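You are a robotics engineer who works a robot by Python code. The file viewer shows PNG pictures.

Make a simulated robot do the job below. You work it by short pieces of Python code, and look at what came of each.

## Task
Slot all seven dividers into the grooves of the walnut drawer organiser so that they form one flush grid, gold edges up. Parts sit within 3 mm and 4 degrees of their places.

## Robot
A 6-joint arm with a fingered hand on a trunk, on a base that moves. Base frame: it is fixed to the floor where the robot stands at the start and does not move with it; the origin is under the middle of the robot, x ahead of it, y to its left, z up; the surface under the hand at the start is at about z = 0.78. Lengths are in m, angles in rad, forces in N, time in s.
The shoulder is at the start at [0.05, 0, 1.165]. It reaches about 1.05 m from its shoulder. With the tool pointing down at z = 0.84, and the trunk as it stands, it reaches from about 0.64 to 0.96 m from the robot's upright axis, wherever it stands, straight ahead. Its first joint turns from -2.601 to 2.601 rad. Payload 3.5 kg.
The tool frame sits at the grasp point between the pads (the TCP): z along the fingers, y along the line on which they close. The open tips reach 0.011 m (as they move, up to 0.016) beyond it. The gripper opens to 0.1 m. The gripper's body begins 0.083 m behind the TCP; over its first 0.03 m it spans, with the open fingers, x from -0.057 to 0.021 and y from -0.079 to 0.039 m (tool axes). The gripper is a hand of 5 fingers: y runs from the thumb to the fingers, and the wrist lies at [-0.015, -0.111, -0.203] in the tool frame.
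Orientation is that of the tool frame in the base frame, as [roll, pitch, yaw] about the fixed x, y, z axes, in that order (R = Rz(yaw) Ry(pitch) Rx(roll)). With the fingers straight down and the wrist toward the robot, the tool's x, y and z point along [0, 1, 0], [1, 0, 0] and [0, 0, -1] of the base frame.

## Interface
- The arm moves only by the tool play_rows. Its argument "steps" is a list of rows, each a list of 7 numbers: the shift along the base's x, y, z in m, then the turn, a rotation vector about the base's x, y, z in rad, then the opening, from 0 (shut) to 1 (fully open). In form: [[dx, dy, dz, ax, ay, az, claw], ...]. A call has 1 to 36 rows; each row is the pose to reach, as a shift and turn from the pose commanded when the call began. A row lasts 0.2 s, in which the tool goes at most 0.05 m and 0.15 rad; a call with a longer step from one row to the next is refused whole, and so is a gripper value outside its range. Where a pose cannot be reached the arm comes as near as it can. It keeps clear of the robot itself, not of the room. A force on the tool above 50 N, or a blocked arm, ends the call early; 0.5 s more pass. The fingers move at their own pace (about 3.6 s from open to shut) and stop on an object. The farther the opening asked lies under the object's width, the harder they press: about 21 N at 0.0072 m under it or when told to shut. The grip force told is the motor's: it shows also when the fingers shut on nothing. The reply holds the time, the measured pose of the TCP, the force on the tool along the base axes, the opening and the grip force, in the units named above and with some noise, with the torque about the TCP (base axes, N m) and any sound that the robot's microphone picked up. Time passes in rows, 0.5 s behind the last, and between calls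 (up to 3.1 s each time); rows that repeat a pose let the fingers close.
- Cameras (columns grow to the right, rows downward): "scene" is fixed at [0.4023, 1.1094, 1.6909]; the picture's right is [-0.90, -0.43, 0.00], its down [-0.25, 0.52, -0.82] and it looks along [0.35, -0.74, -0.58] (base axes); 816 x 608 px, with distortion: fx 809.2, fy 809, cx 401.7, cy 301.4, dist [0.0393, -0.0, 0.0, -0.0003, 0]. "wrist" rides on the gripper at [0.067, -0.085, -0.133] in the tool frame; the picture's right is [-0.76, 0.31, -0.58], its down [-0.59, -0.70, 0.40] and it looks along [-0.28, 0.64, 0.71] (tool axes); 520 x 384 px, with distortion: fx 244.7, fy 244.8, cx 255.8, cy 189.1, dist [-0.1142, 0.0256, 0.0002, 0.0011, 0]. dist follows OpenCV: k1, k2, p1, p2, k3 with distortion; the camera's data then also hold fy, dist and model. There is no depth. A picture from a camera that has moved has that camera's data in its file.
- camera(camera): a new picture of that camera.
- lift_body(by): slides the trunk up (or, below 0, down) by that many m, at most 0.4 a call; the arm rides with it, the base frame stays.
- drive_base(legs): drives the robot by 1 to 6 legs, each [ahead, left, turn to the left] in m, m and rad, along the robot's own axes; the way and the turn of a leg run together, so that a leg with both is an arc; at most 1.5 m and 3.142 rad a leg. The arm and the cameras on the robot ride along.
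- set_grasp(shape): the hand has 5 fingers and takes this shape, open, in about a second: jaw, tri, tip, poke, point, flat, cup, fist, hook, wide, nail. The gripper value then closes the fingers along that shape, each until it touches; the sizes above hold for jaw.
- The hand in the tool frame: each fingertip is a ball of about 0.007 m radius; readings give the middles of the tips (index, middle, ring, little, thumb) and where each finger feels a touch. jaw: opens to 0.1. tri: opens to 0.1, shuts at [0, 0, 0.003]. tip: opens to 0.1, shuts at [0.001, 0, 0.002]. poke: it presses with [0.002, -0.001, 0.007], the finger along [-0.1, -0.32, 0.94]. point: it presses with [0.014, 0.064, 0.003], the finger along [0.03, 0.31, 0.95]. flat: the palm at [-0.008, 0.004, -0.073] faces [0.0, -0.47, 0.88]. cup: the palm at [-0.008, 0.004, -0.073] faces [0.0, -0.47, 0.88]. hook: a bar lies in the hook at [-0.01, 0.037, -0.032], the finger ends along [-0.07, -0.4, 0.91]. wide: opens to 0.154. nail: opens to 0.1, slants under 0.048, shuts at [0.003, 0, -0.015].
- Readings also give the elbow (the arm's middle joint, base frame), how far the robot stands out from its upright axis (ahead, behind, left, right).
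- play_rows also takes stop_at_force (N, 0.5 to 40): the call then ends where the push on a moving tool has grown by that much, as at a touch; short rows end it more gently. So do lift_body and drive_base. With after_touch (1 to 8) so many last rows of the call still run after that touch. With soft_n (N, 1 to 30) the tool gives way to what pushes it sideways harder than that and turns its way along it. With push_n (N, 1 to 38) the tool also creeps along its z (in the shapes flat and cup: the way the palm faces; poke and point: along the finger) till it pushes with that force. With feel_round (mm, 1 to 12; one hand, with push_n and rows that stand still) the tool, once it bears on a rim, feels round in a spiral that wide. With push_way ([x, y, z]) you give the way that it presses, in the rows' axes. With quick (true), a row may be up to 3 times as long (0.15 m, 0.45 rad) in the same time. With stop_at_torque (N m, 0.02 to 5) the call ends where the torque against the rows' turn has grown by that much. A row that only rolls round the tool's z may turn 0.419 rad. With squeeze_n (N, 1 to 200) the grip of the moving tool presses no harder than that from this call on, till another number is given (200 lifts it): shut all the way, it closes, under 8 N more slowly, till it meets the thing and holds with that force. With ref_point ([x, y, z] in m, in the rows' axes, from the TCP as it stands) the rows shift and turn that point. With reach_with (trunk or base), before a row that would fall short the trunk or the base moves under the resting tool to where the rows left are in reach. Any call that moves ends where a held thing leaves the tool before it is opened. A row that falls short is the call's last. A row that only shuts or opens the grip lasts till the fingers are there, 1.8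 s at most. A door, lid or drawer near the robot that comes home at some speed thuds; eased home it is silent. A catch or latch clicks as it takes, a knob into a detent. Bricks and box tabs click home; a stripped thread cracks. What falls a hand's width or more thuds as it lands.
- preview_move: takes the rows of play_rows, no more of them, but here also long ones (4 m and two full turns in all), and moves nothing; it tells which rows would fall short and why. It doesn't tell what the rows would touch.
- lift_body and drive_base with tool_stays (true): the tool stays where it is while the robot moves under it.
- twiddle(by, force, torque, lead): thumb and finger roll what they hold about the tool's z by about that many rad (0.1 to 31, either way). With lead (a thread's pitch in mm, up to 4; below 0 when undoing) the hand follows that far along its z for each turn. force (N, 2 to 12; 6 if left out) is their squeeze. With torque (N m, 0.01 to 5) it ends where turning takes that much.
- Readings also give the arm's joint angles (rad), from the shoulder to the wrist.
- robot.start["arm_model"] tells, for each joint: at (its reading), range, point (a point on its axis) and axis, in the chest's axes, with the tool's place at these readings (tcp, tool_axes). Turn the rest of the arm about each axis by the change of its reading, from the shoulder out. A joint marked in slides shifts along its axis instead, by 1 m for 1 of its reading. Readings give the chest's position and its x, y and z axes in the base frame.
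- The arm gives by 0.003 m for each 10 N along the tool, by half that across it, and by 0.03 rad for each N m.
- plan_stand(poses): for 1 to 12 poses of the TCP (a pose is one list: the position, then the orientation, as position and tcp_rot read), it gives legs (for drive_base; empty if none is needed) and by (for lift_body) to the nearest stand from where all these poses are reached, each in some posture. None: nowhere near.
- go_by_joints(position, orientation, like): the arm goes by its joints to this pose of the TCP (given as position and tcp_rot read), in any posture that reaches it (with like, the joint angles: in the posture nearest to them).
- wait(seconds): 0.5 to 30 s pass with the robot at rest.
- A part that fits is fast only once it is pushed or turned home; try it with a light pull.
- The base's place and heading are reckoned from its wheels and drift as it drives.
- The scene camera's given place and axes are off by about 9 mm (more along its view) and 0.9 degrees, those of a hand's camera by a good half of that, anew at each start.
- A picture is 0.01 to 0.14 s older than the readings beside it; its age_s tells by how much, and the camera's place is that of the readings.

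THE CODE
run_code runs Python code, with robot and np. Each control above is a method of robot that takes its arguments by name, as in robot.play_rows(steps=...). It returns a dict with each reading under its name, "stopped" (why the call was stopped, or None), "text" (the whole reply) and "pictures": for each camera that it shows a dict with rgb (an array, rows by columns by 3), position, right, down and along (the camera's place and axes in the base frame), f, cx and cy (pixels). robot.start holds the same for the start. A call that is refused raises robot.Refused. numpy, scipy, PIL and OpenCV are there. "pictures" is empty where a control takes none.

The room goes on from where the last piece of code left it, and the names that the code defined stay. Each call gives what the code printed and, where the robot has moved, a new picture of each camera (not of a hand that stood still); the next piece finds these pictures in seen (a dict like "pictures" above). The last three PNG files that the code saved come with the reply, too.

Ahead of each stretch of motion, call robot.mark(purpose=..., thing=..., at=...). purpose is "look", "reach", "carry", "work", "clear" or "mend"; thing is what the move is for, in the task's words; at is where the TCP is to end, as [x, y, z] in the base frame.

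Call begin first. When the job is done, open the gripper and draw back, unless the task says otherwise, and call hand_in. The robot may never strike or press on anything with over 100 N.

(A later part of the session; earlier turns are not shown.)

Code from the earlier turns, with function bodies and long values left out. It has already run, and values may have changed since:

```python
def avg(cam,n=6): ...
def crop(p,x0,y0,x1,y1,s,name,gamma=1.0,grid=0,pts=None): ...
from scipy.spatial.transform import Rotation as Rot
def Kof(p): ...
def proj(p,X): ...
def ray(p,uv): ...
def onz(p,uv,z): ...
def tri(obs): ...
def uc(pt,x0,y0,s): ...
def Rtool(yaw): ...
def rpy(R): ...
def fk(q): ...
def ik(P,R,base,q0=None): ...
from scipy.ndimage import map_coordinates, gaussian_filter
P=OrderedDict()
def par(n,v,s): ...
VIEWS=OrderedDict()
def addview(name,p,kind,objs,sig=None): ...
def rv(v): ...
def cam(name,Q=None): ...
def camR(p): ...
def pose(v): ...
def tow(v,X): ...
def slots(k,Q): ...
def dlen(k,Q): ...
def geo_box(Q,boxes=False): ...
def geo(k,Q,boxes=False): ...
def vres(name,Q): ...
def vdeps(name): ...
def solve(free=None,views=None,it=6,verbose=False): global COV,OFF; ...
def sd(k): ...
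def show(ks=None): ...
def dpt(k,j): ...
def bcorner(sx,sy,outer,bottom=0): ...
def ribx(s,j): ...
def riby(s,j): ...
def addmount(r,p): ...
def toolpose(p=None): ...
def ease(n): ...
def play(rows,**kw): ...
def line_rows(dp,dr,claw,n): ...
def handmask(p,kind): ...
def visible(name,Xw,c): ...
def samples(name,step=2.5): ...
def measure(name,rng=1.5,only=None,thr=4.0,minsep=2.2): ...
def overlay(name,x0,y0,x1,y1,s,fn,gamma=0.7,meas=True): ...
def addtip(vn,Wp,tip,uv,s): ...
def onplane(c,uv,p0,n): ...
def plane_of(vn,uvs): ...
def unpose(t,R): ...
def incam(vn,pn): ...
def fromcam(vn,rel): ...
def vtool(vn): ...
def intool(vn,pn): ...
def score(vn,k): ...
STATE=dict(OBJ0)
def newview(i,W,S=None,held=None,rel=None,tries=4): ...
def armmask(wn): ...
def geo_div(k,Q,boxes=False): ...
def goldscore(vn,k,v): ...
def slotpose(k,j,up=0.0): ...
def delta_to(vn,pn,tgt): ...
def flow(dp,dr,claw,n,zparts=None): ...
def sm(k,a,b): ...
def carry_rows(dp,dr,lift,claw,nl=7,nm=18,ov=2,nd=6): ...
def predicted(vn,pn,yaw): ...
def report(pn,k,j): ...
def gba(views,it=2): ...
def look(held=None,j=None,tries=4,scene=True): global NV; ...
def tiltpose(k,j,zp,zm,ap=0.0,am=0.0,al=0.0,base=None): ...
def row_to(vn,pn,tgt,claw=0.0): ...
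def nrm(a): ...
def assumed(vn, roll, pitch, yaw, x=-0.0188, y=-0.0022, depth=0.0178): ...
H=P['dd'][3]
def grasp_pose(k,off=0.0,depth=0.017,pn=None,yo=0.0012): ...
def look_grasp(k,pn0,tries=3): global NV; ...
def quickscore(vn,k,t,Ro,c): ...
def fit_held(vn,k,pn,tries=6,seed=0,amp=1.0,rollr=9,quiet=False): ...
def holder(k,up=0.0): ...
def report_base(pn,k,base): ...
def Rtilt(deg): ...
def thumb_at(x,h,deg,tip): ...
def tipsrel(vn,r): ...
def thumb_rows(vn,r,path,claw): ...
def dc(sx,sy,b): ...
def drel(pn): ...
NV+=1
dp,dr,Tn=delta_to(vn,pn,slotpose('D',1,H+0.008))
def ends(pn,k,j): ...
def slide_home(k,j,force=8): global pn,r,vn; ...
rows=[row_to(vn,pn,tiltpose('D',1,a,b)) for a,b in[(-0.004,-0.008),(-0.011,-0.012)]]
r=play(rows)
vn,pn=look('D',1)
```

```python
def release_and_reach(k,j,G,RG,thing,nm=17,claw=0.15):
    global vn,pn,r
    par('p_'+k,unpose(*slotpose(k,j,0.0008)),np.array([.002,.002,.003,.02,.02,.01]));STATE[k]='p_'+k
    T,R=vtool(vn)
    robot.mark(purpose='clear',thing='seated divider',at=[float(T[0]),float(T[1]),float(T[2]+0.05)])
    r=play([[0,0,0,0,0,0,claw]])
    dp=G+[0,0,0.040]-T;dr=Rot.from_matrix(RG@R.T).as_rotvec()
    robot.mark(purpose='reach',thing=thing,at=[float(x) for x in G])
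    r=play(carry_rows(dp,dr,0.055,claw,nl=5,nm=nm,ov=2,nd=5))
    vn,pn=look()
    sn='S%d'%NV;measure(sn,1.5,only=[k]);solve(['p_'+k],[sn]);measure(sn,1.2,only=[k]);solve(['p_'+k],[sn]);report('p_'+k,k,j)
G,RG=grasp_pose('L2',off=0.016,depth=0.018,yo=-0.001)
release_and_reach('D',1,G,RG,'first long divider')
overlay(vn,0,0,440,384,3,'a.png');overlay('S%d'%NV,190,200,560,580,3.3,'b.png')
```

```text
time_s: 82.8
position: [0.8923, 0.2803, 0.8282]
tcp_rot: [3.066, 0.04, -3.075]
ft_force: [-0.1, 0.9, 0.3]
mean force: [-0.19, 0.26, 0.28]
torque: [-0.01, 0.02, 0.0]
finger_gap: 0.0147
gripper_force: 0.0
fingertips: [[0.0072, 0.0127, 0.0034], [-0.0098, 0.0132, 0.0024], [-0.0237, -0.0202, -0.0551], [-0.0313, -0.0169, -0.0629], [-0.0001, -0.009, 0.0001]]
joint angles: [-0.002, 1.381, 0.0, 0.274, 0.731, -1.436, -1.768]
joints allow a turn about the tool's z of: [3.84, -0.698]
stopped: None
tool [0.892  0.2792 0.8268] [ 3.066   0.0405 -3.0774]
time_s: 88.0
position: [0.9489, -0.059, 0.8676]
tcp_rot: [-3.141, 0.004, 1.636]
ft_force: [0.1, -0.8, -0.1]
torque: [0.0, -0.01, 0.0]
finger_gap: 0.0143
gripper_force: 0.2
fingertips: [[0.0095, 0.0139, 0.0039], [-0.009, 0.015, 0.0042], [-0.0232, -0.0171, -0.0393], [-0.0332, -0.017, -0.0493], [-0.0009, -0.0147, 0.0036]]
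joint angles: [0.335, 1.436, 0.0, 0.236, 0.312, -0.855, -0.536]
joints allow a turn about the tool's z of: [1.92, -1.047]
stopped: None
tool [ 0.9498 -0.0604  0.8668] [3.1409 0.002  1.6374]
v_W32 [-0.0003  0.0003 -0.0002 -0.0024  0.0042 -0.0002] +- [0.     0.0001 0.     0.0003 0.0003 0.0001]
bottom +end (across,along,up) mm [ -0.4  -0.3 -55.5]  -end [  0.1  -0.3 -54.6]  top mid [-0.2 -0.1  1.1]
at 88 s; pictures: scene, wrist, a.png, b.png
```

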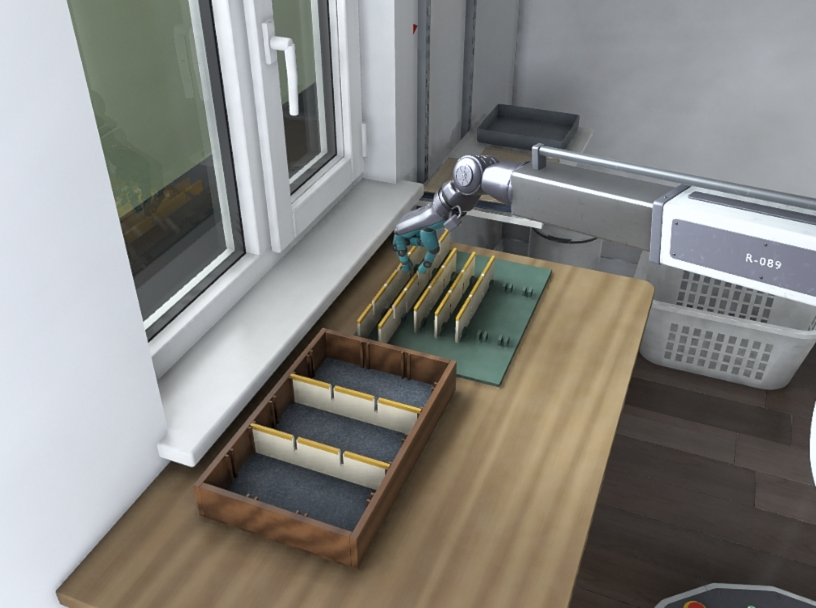

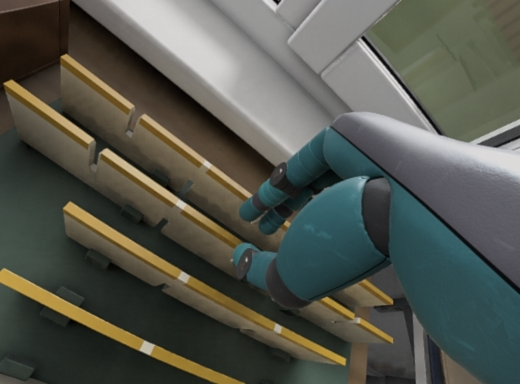

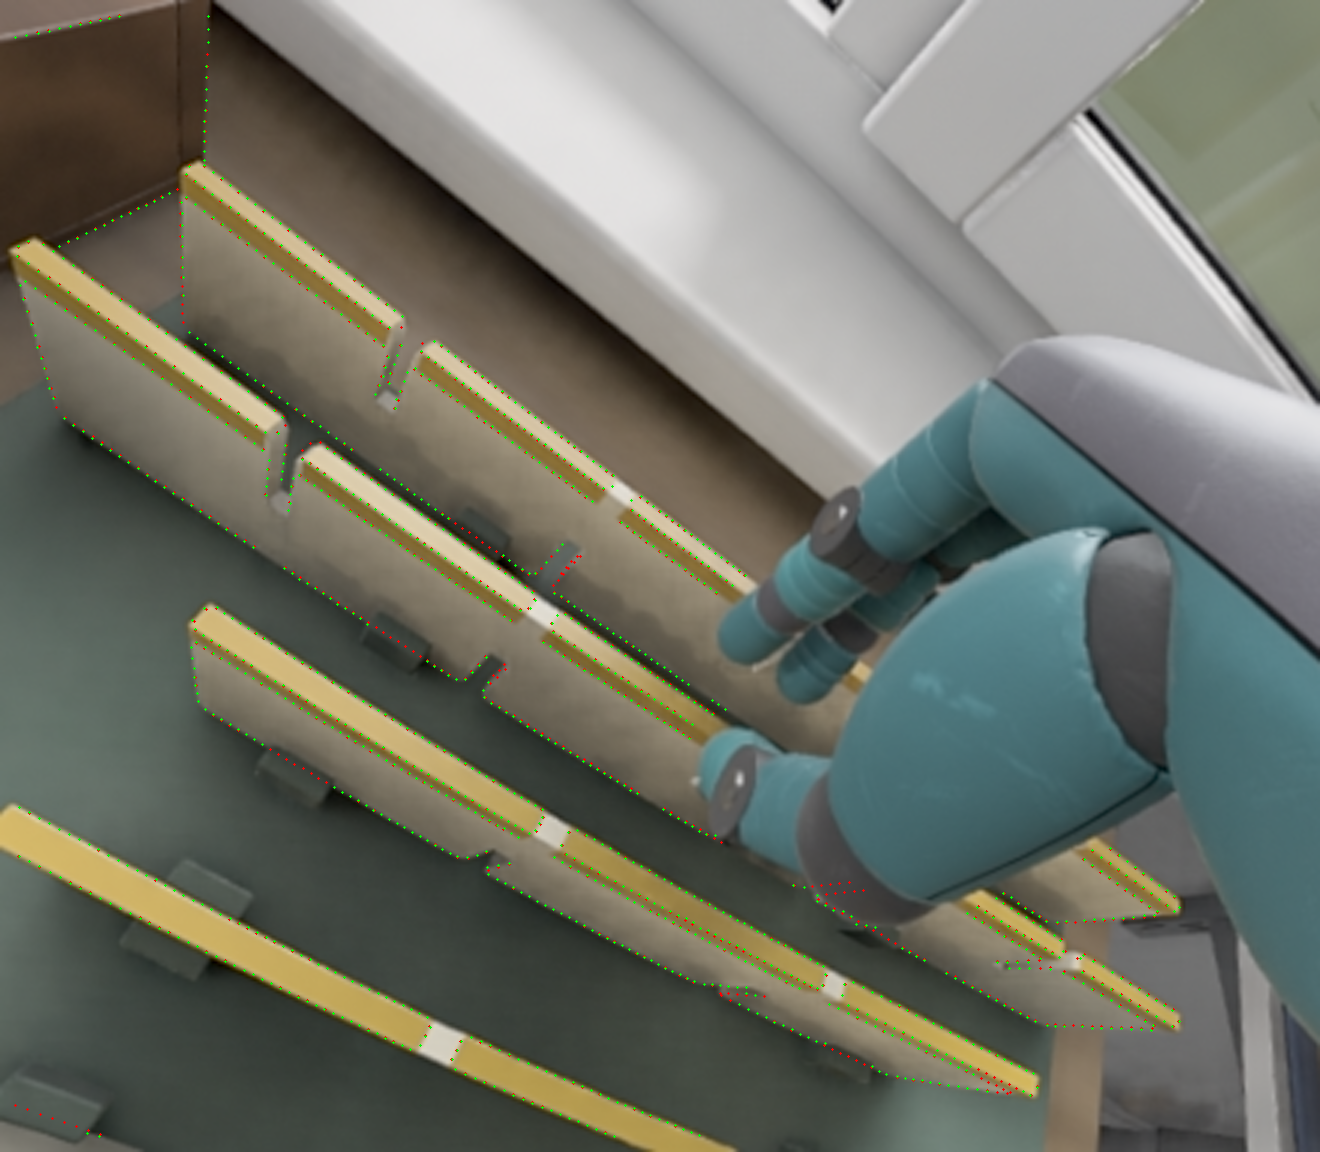

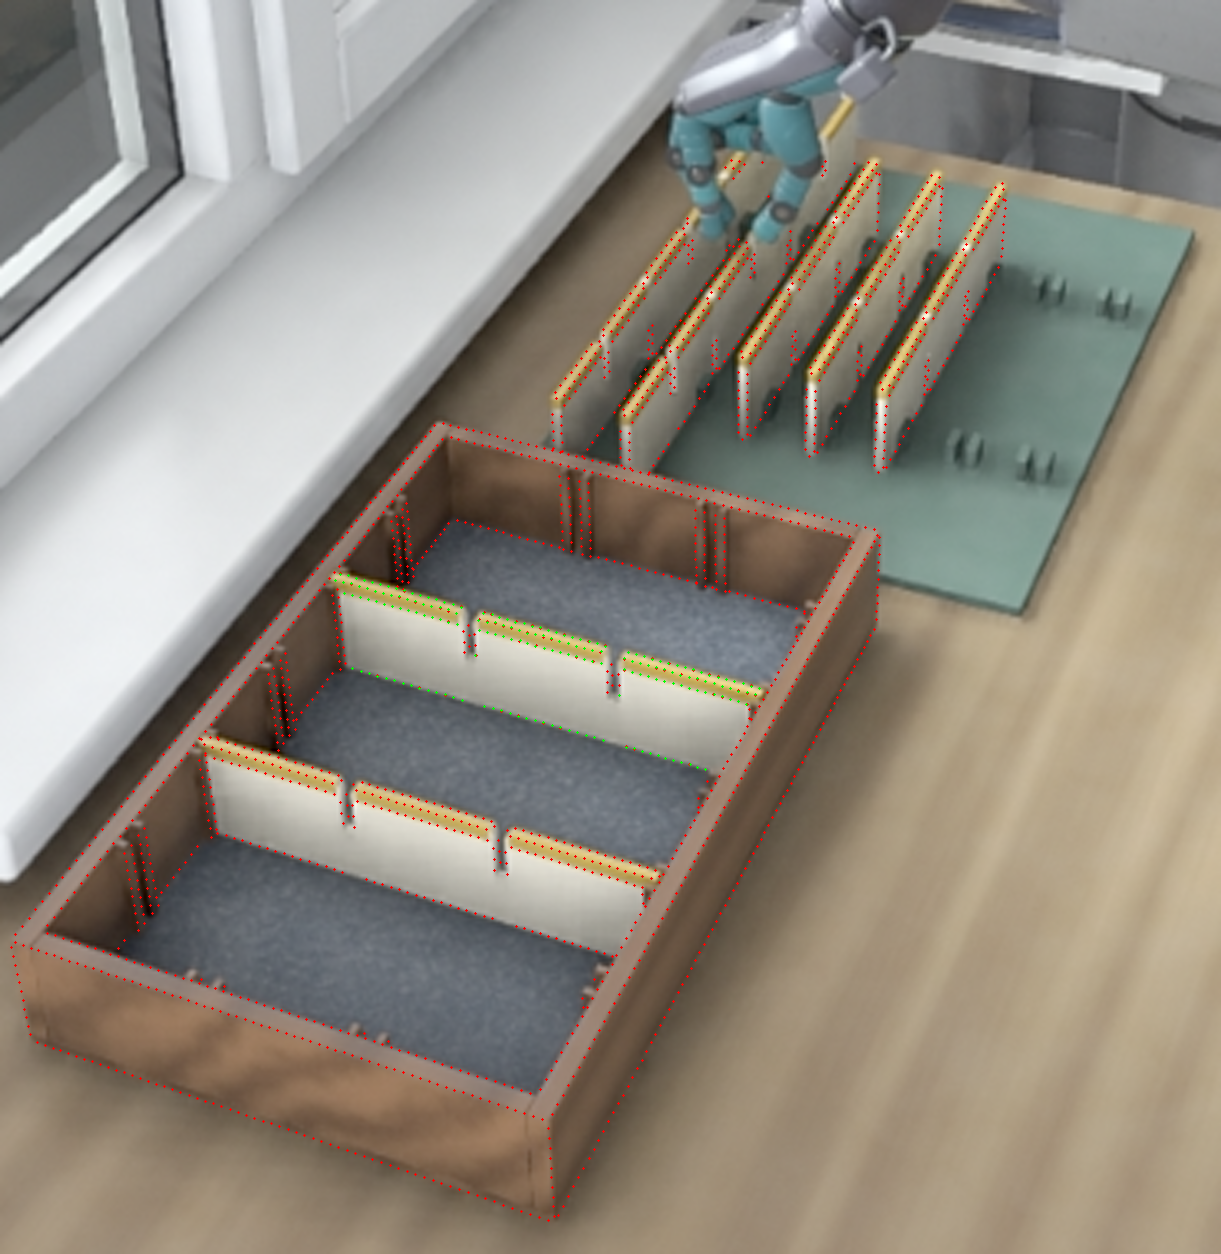

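```python
def pinch(k,G,RG,pn0,claw=0.15):
    global vn,pn,r
    T,R=vtool(vn)
    rows=line_rows(G-T,Rot.from_matrix(RG@R.T).as_rotvec(),claw,5);rows.append(rows[-1][:6]+[0.0])
    r=play(rows)
    vn,pn=look_grasp(k,pn0)
G,RG=grasp_pose('L2',off=0.017,depth=0.018,yo=-0.001)
pinch('L2',G,RG,'d_L2')
overlay(vn,0,0,470,384,2.8,'a.png')
```

```text
time_s: 91.1
position: [0.9476, -0.0573, 0.8252]
tcp_rot: [-3.139, -0.005, 1.636]
ft_force: [0.3, 0.4, 0.0]
torque: [-0.04, -0.07, 0.0]
finger_gap: 0.004
gripper_force: 21.2
fingertips: [[0.0081, 0.0083, 0.002], [-0.0059, 0.0079, 0.0034], [-0.0233, -0.0195, -0.047], [-0.032, -0.0191, -0.0569], [0.0001, -0.0059, 0.0021]]
touch: [[0.0063, 0.0033, 0.0012], [-0.0054, 0.0031, 0.0029], -, -, [-0.0001, -0.002, 0.0023]]
joint angles: [0.333, 1.381, 0.0, 0.243, 0.333, -0.806, -0.557]
joints allow a turn about the tool's z of: [1.92, -0.873]
stopped: None
tool [ 0.9478 -0.0571  0.8257] [-3.1391 -0.0046  1.638 ]
5.34 5.34 5.34 5.35 3.04 5.34 5.34 
v_W33 [ 0.0006  0.     -0.0004 -0.0011  0.0029 -0.0007] +- [0.     0.0001 0.     0.0003 0.0003 0.0001]
h33 [ 0.9499 -0.0746  0.8444  0.0001 -0.0042  0.0701] +- [0.     0.0001 0.0001 0.0006 0.0007 0.0004]
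in tool [-0.0173  0.0006 -0.0193] [-0.5544 -0.2048 -0.2047]
at 91 s; pictures: scene, wrist, a.png
```

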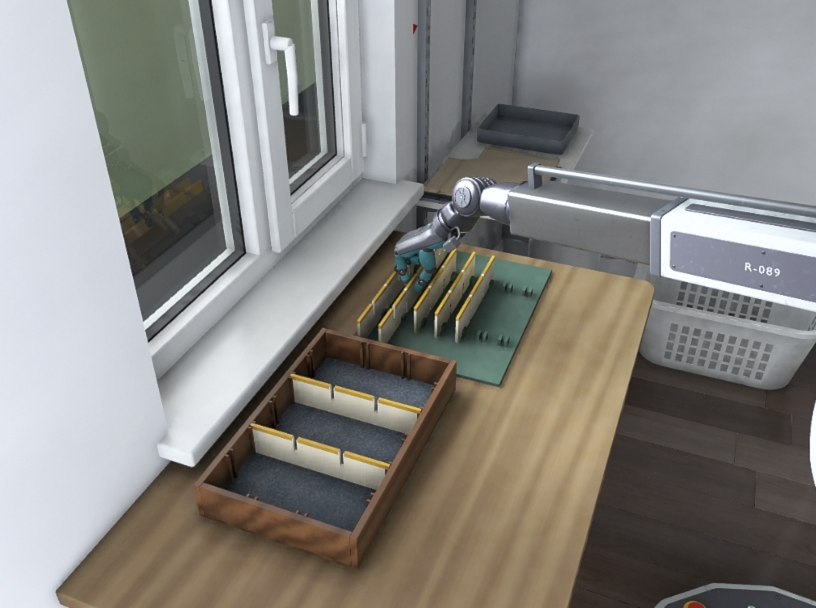

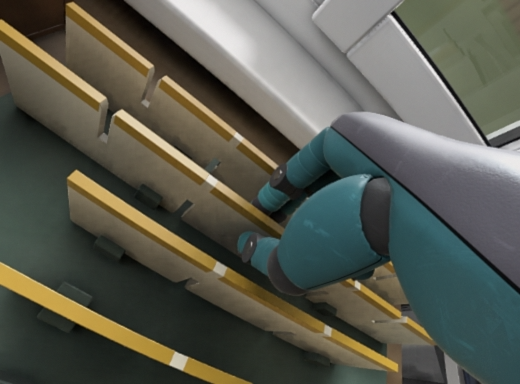

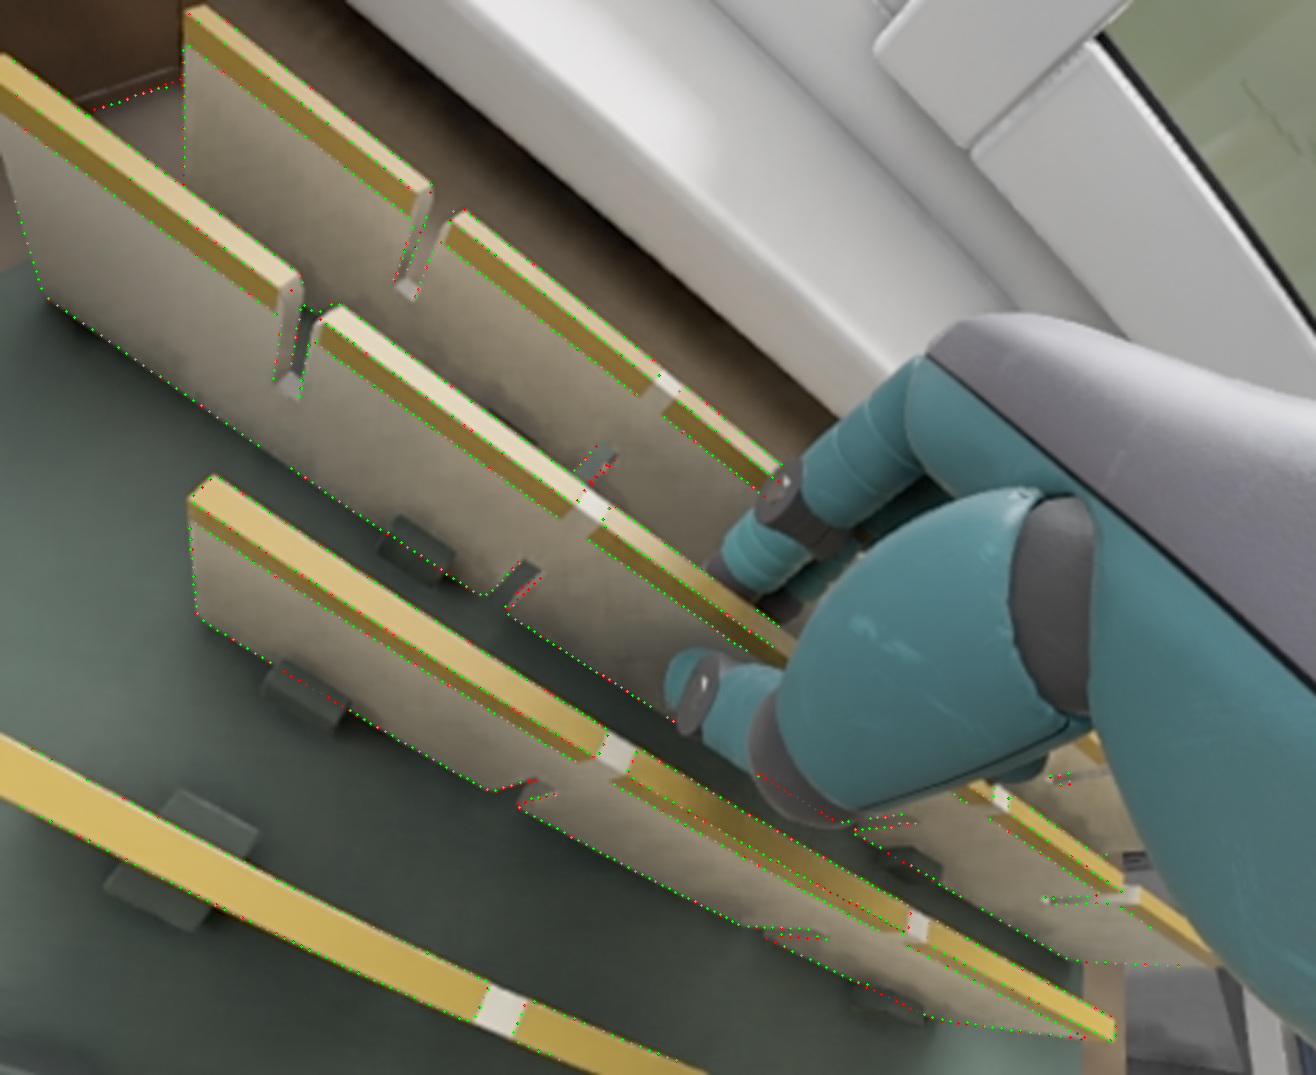

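```python
del STATE['L2']
t,Rr=slotpose('L2',-0.5)
robot.mark(purpose='carry',thing='first long divider into the near long grooves',at=[float(t[0]-0.001),float(t[1]+0.017),0.826])
r=play(line_rows([0,0,0.092],[0,0,0],0.0,8))
vn,pn=look('L2',-0.5)
overlay(vn,0,0,470,384,2.8,'a.png')
```

```text
time_s: 93.2
position: [0.9481, -0.0574, 0.9193]
tcp_rot: [-3.139, -0.005, 1.636]
ft_force: [-0.1, -0.3, -0.4]
torque: [0.01, 0.06, 0.03]
finger_gap: 0.0
gripper_force: 21.2
fingertips: [[0.0082, 0.007, 0.0013], [-0.0057, 0.0067, 0.0032], [-0.0227, -0.0197, -0.0545], [-0.0322, -0.0179, -0.0631], [-0.0001, -0.0076, 0.0035]]
touch: [[0.0086, 0.0031, 0.0027], [-0.0059, 0.0028, 0.0032], -, -, [-0.0009, -0.0025, 0.0031]]
joint angles: [0.335, 1.51, 0.0, 0.23, 0.3, -0.929, -0.504]
joints allow a turn about the tool's z of: [1.92, -1.047]
stopped: None
tool [ 0.9473 -0.0569  0.9189] [ 3.1413 -0.0053  1.6385]
3.4 6.03 6.03 5.8 3.81 6.03 6.03 6.03 
v_W34 [ 0.0014 -0.0007 -0.0001 -0.0011  0.0049 -0.0008] +- [0.0001 0.0001 0.0001 0.0005 0.0004 0.0002]
h34 [ 0.9498 -0.0761  0.936   0.0622  0.0048  0.0771] +- [0.0001 0.0001 0.0001 0.0008 0.0008 0.0004]
in tool [-0.0183  0.0004 -0.0176] [ 0.0253  3.3016 -0.5952]
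bottom +end (across,along,up) mm [  69.9 -420.9   47.6]  -end [  75.6 -420.2   25. ]  top mid [  73.  -424.    92.3]
at 93 s; pictures: scene, wrist, a.png
```

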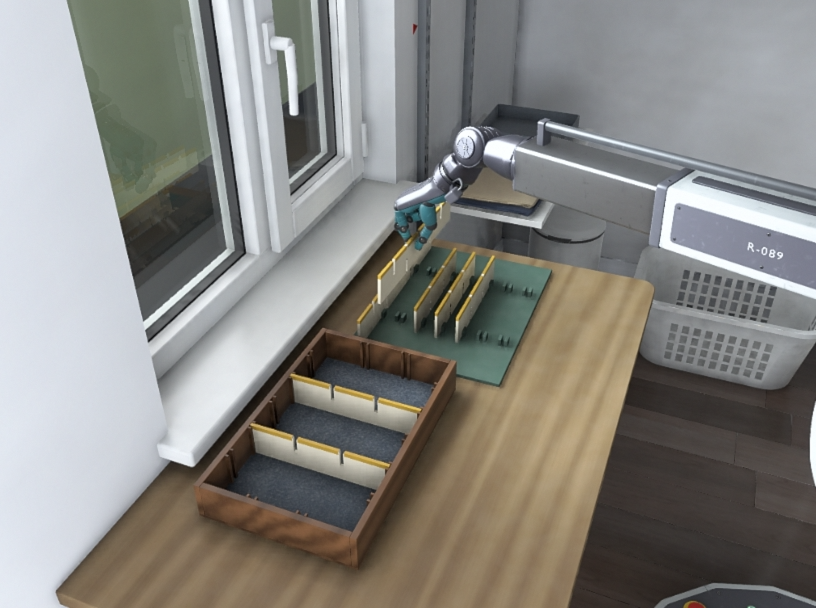

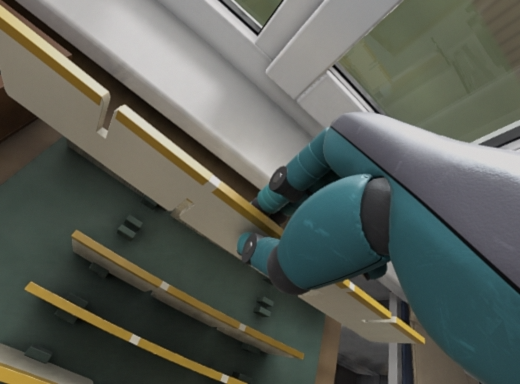

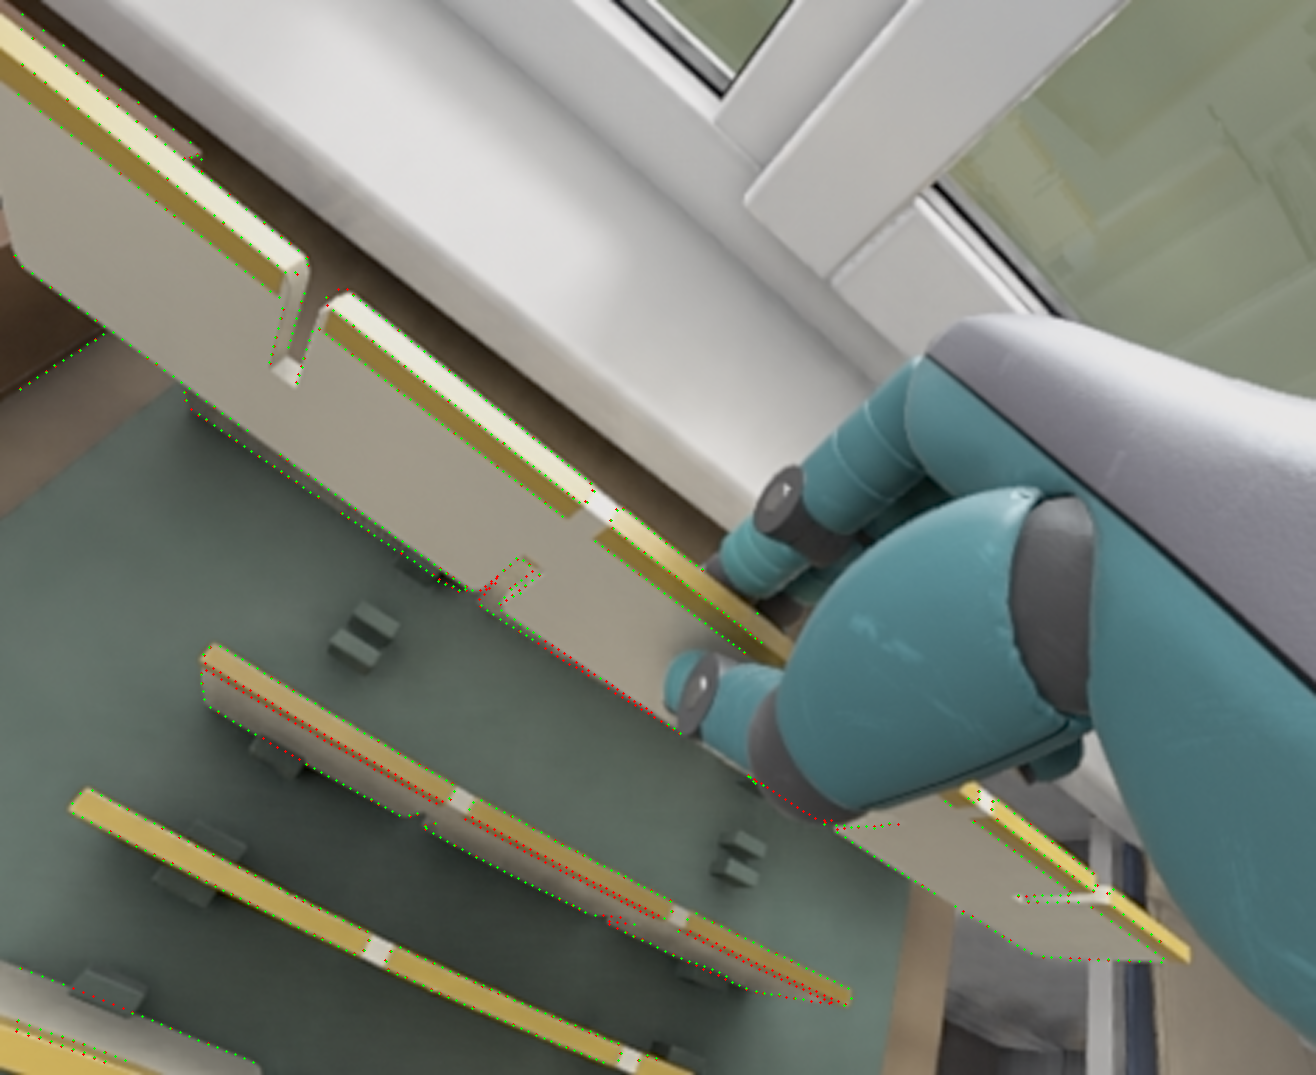

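```python
dp,dr,Tn=delta_to(vn,pn,tiltpose('L2',-0.5,0.013,0.027));print(dp,dr)
r=play(flow(dp,dr,0.0,14,[(9,14,dp[2])]))
vn,pn=look('L2',-0.5)
overlay(vn,0,0,470,384,2.8,'a.png');overlay('S%d'%NV,190,280,480,580,4,'b.png')
```

```text
[-0.0987  0.419  -0.0174] [-0.0983 -0.0107 -0.0153]
time_s: 97.0
position: [0.85, 0.3617, 0.9008]
tcp_rot: [3.136, 0.091, 1.631]
ft_force: [1.0, 0.7, -0.7]
torque: [-0.01, -0.02, -0.01]
finger_gap: 0.0019
gripper_force: 21.2
fingertips: [[0.0064, 0.0063, 0.002], [-0.0123, 0.007, 0.0038], [-0.0227, -0.0197, -0.0545], [-0.0322, -0.0179, -0.0631], [-0.0035, -0.0081, 0.0026]]
touch: [[0.0056, 0.002, 0.0022], [-0.012, 0.0022, 0.0029], -, -, [-0.0039, -0.0032, 0.0031]]
joint angles: [-0.347, 1.47, 0.0, 0.129, -0.319, -0.88, 0.389]
joints allow a turn about the tool's z of: [2.094, -2.618]
stopped: None
tool [0.8504 0.3616 0.9008] [3.1368 0.0947 1.6307]
1.95 5.52 5.56 5.57 3.6 5.57 5.55 5.55 
v_W35 [-0.0011  0.0004  0.0002  0.0022 -0.0001  0.0011] +- [0.0001 0.0001 0.0001 0.0002 0.0003 0.0001]
h35 [ 0.8491  0.3461  0.9216 -0.0814 -0.0399  0.0994] +- [0.0001 0.0001 0.0002 0.0009 0.001  0.0005]
in tool [-0.018  -0.0013 -0.0192] [-2.1844  0.6849 -2.084 ]
bottom +end (across,along,up) mm [-5.7 -1.7  6.2]  -end [ 7.6 -0.2 36.7]  top mid [-1.5  3.6 77.4]
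at 97 s; pictures: scene, wrist, a.png, b.png
```

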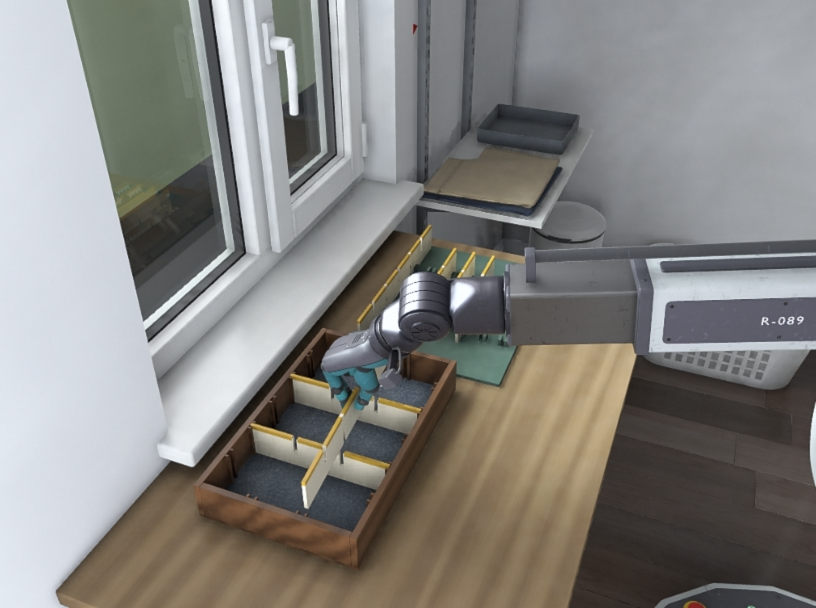

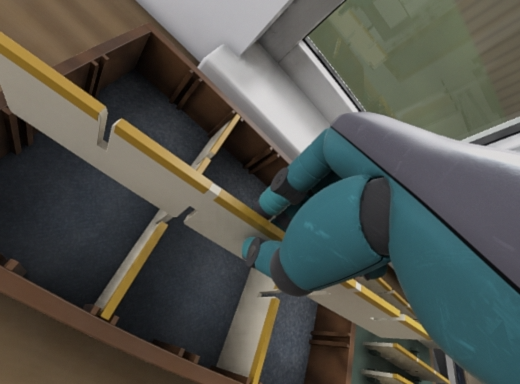

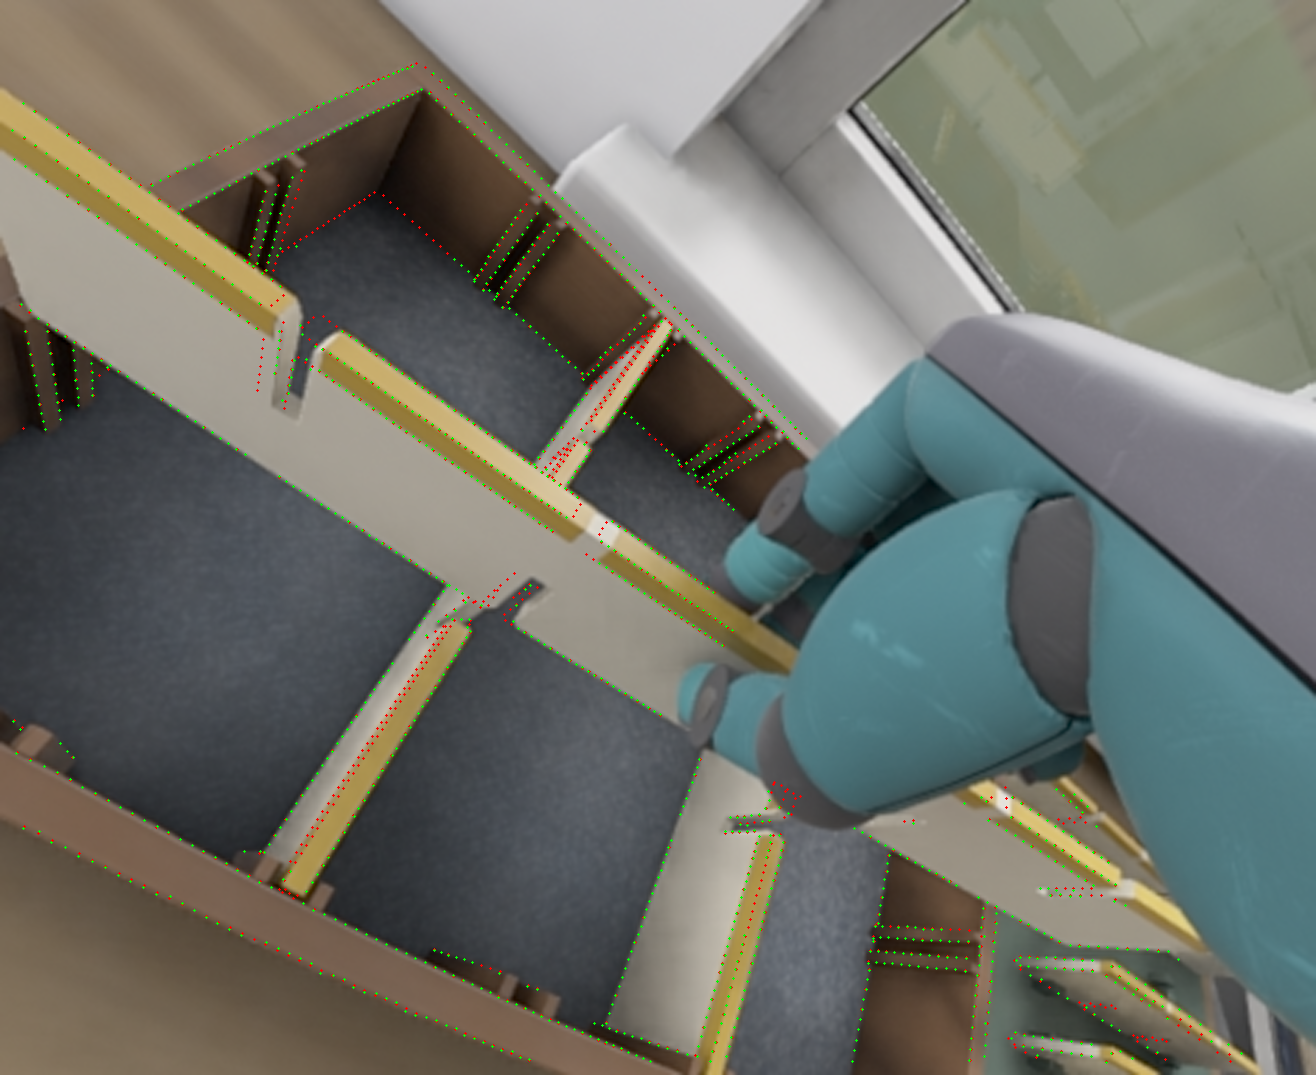

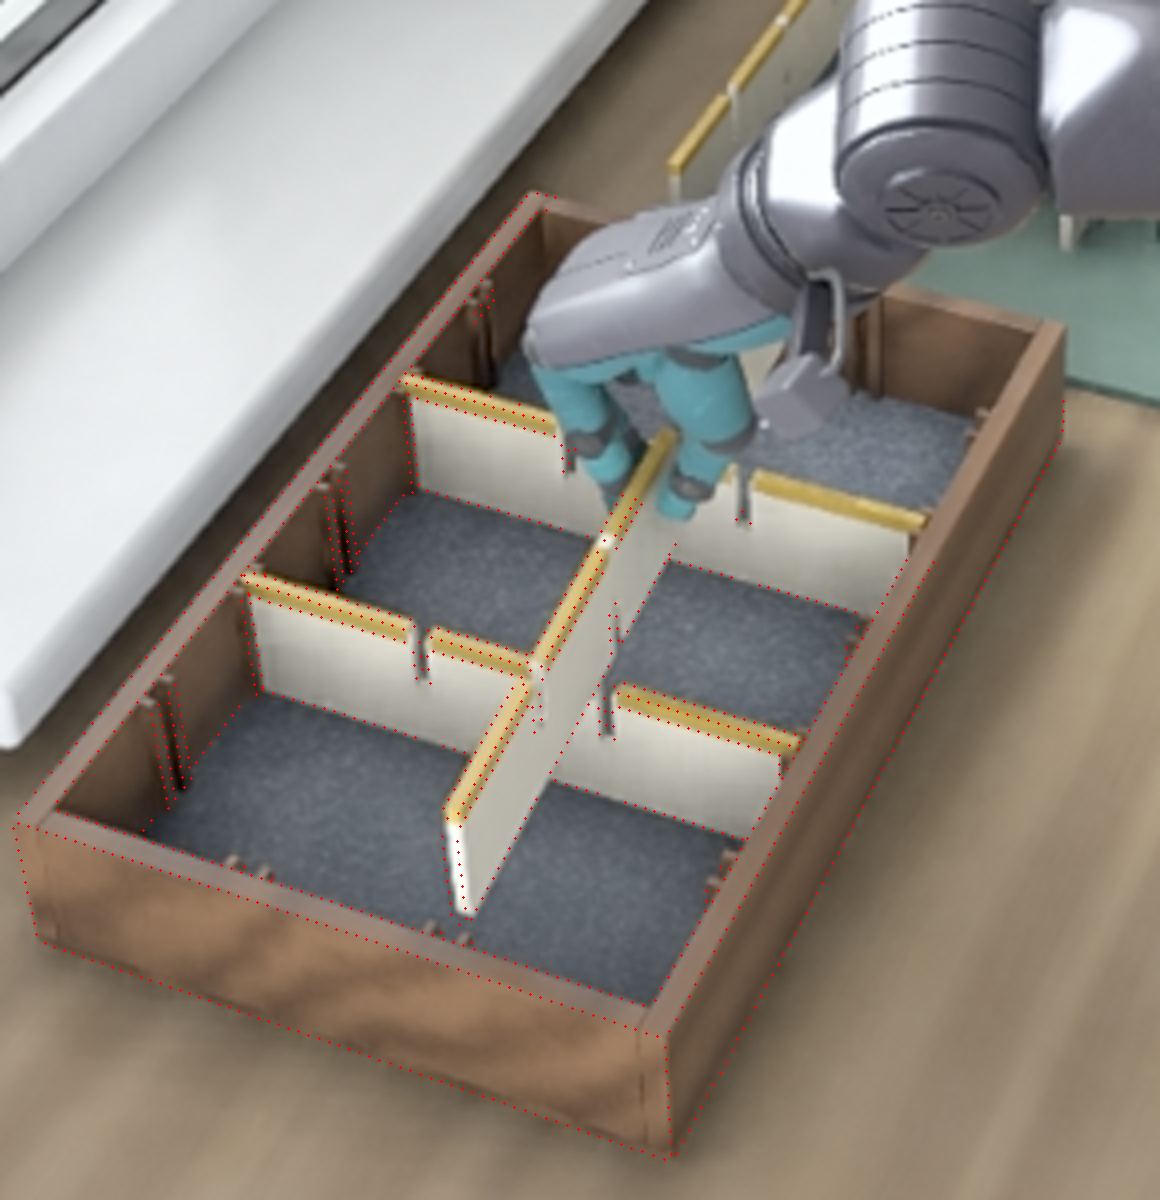

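```python
def xscore(vn,k):
    # edge strength on the edges that fix the lengthwise place
    V=VIEWS[vn];E=geo(k,P);D=E[:,1]-E[:,0];cross=np.abs(D[:,1])<1e-9
    for kk,idx,s,uv,tg in samples(vn):
        if kk==k:
            m=cross[idx];uv=uv[m];tg=tg[m]
            g=[-tg[:,1]*map_coordinates(V['gx'][...,c],[uv[:,1],uv[:,0]],order=1)+tg[:,0]*map_coordinates(V['gy'][...,c],[uv[:,1],uv[:,0]],order=1) for c in range(3)]
            return np.mean(np.sqrt(np.sqrt((np.array(g)**2).mean(0))))
_fh=fit_held
def fit_held(vn,k,pn,tries=4,**kw):
    _fh(vn,k,pn,tries,**kw)
    p0=P[pn].copy();t,R=pose(p0);best=None
    for d in (0,-0.002,0.002,-0.004,0.004,-0.006,0.006):
        P[pn]=p0.copy();P[pn][:3]+=R[:,1]*d
        for rng in (2.5,2,1.5,1.2):
            measure(vn,rng,only=[k]);solve([pn],[vn],it=4)
        sc=score(vn,k)+goldscore(vn,k,P[pn])+0.5*xscore(vn,k)
        if best is None or sc>best[0]: best=(sc,P[pn].copy())
        print(round(sc,2),end=' ')
    P[pn]=best[1];print()
fit_held(vn,'L2',pn)
sn='S%d'%NV
def joint(vn,pn,extra=()):
    sn='S'+vn[1:]
    for rng in (1.5,1.2):
        measure(vn,rng);measure(sn,1.2);solve([pn,'v_'+vn]+list(extra),[vn,sn])
for rng in (1.5,1.2):
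    measure(vn,rng);solve([pn,'v_'+vn],[vn])
report(pn,'L2',-0.5);print(*intool(vn,pn))
overlay(vn,0,0,470,384,2.8,'a.png');overlay(sn,280,380,400,530,8,'b.png')
print(VIEWS[vn]['p']['age_s'],VIEWS[sn]['p']['age_s'])
keep=P[pn].copy()
for rng in (1.5,1.2):
    measure(sn,rng);solve(['p_A','p_D'],[vn,sn,'W18','S32'])
report('p_A','A',3);report('p_D','D',1)
```

```text
5.55 5.56 5.56 5.55 3.5 5.56 5.57 5.55 
6.64 7.69 6.67 7.69 6.52 6.74 6.12 
bottom +end (across,along,up) mm [-5.6 -4.7  6.3]  -end [ 8.5 -3.3 35.7]  top mid [-0.9  0.4 76.9]
[-0.0212 -0.0007 -0.0184] [-2.0756  0.8688 -2.1979]
0.042 0.065
bottom +end (across,along,up) mm [ -0.3   0.4 -55.3]  -end [ -0.4   0.4 -55.4]  top mid [-0.3  0.3  0.8]
bottom +end (across,along,up) mm [ -0.4  -0.4 -55.5]  -end [  0.6  -0.4 -54.1]  top mid [ 0.1 -0.   1.4]
at 97 s; pictures: a.png, b.png
```

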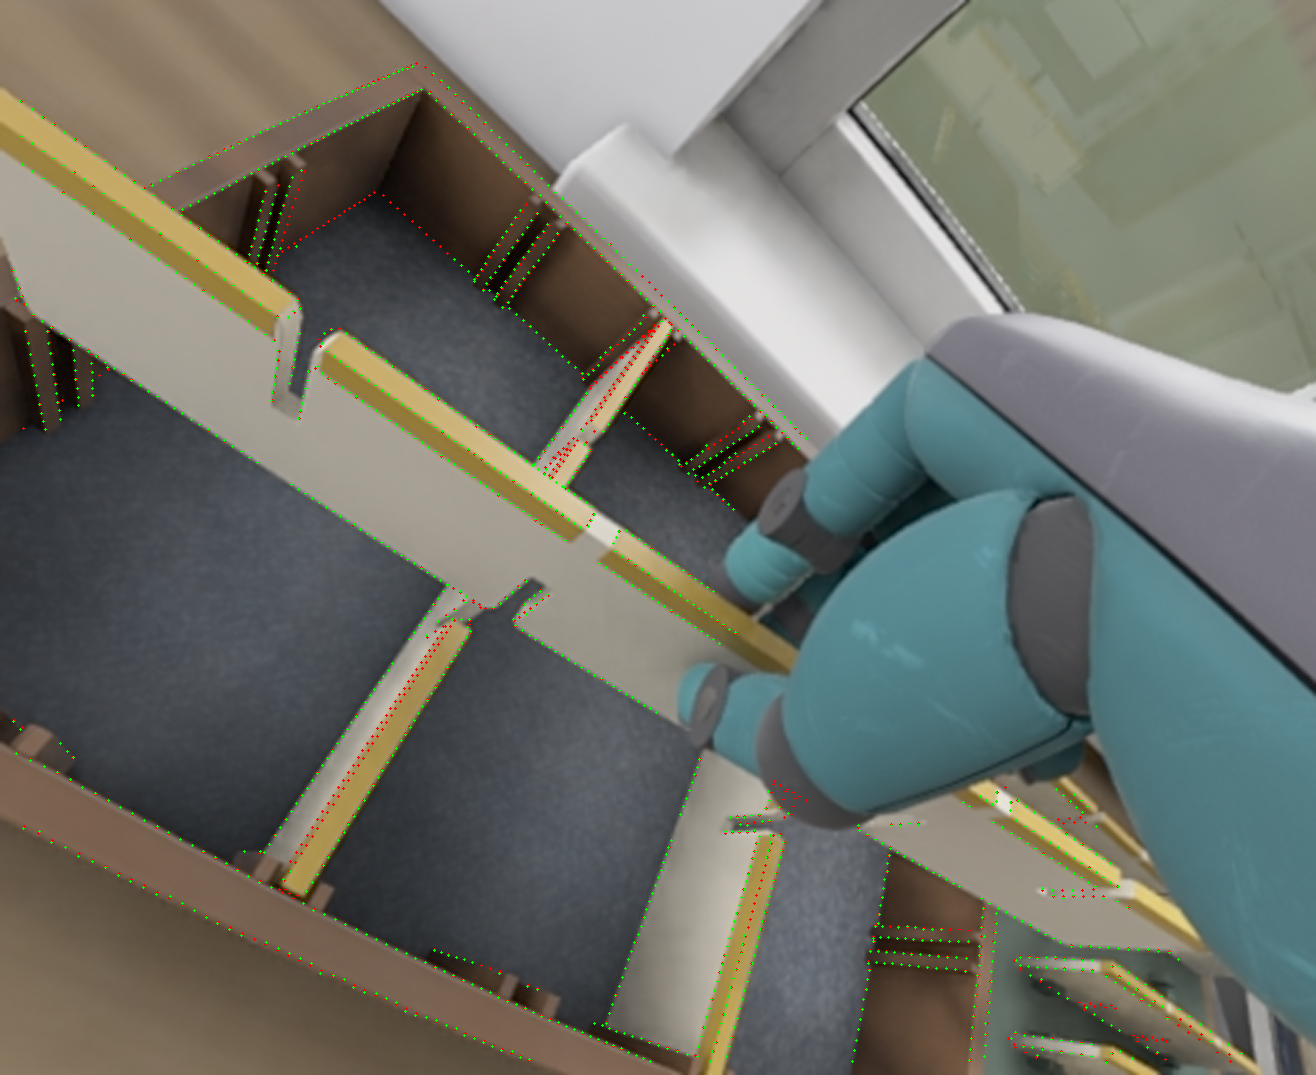

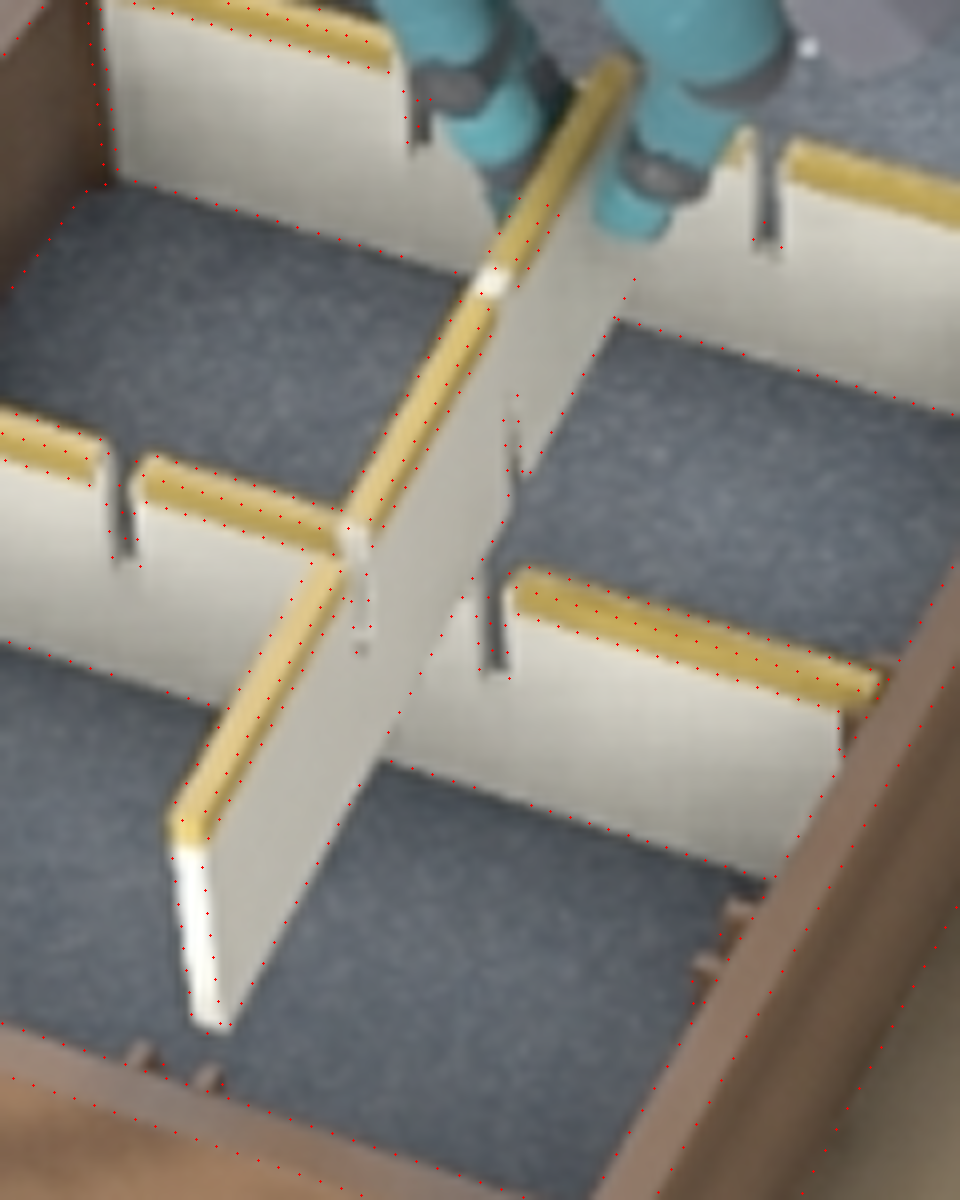

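```python
dp,dr,Tn=delta_to(vn,pn,tiltpose('L2',-0.5,0.003,0.014));print(dp,dr)
r=play(line_rows(dp,dr,0.0,4))
vn,pn=look('L2',-0.5)
overlay(vn,0,0,470,384,2.8,'a.png')
```

```text
[ 0.0007  0.0023 -0.0114] [ 0.0464  0.0428 -0.0402]
time_s: 98.3
position: [0.8514, 0.3646, 0.8884]
tcp_rot: [-3.112, 0.05, 1.59]
ft_force: [0.2, -1.0, -1.5]
torque: [0.0, -0.05, 0.0]
finger_gap: 0.0015
gripper_force: 21.4
fingertips: [[0.006, 0.0058, 0.0017], [-0.0103, 0.0076, 0.0026], [-0.0227, -0.0197, -0.0545], [-0.0322, -0.0179, -0.0631], [-0.0035, -0.0081, 0.0026]]
touch: [[0.0051, 0.0006, 0.0014], [-0.0103, 0.0016, 0.003], -, -, [-0.0043, -0.0033, 0.0037]]
joint angles: [-0.34, 1.459, 0.0, 0.138, -0.286, -0.899, 0.422]
joints allow a turn about the tool's z of: [1.92, -2.443]
stopped: None
tool [0.8499 0.3637 0.8899] [-3.1124  0.0506  1.5898]
5.77 5.77 5.77 5.77 3.63 5.77 5.77 5.77 
7.52 7.13 6.51 6.53 6.6 6.37 6.38 
v_W36 [ 0.0011  0.0006 -0.      0.0009  0.0015  0.0008] +- [0.0001 0.     0.0001 0.0002 0.0003 0.0001]
h36 [ 0.8515  0.344   0.9092 -0.0277 -0.0043  0.0851] +- [0.0001 0.0001 0.0001 0.0007 0.0007 0.0004]
in tool [-0.0214 -0.0003 -0.0185] [-2.1462  1.2061 -3.7458]
bottom +end (across,along,up) mm [-3.2 -0.4  3.4]  -end [ 5.5 -0.2 14.1]  top mid [ 0.8  1.3 64.9]
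at 98 s; pictures: scene, wrist, a.png
```

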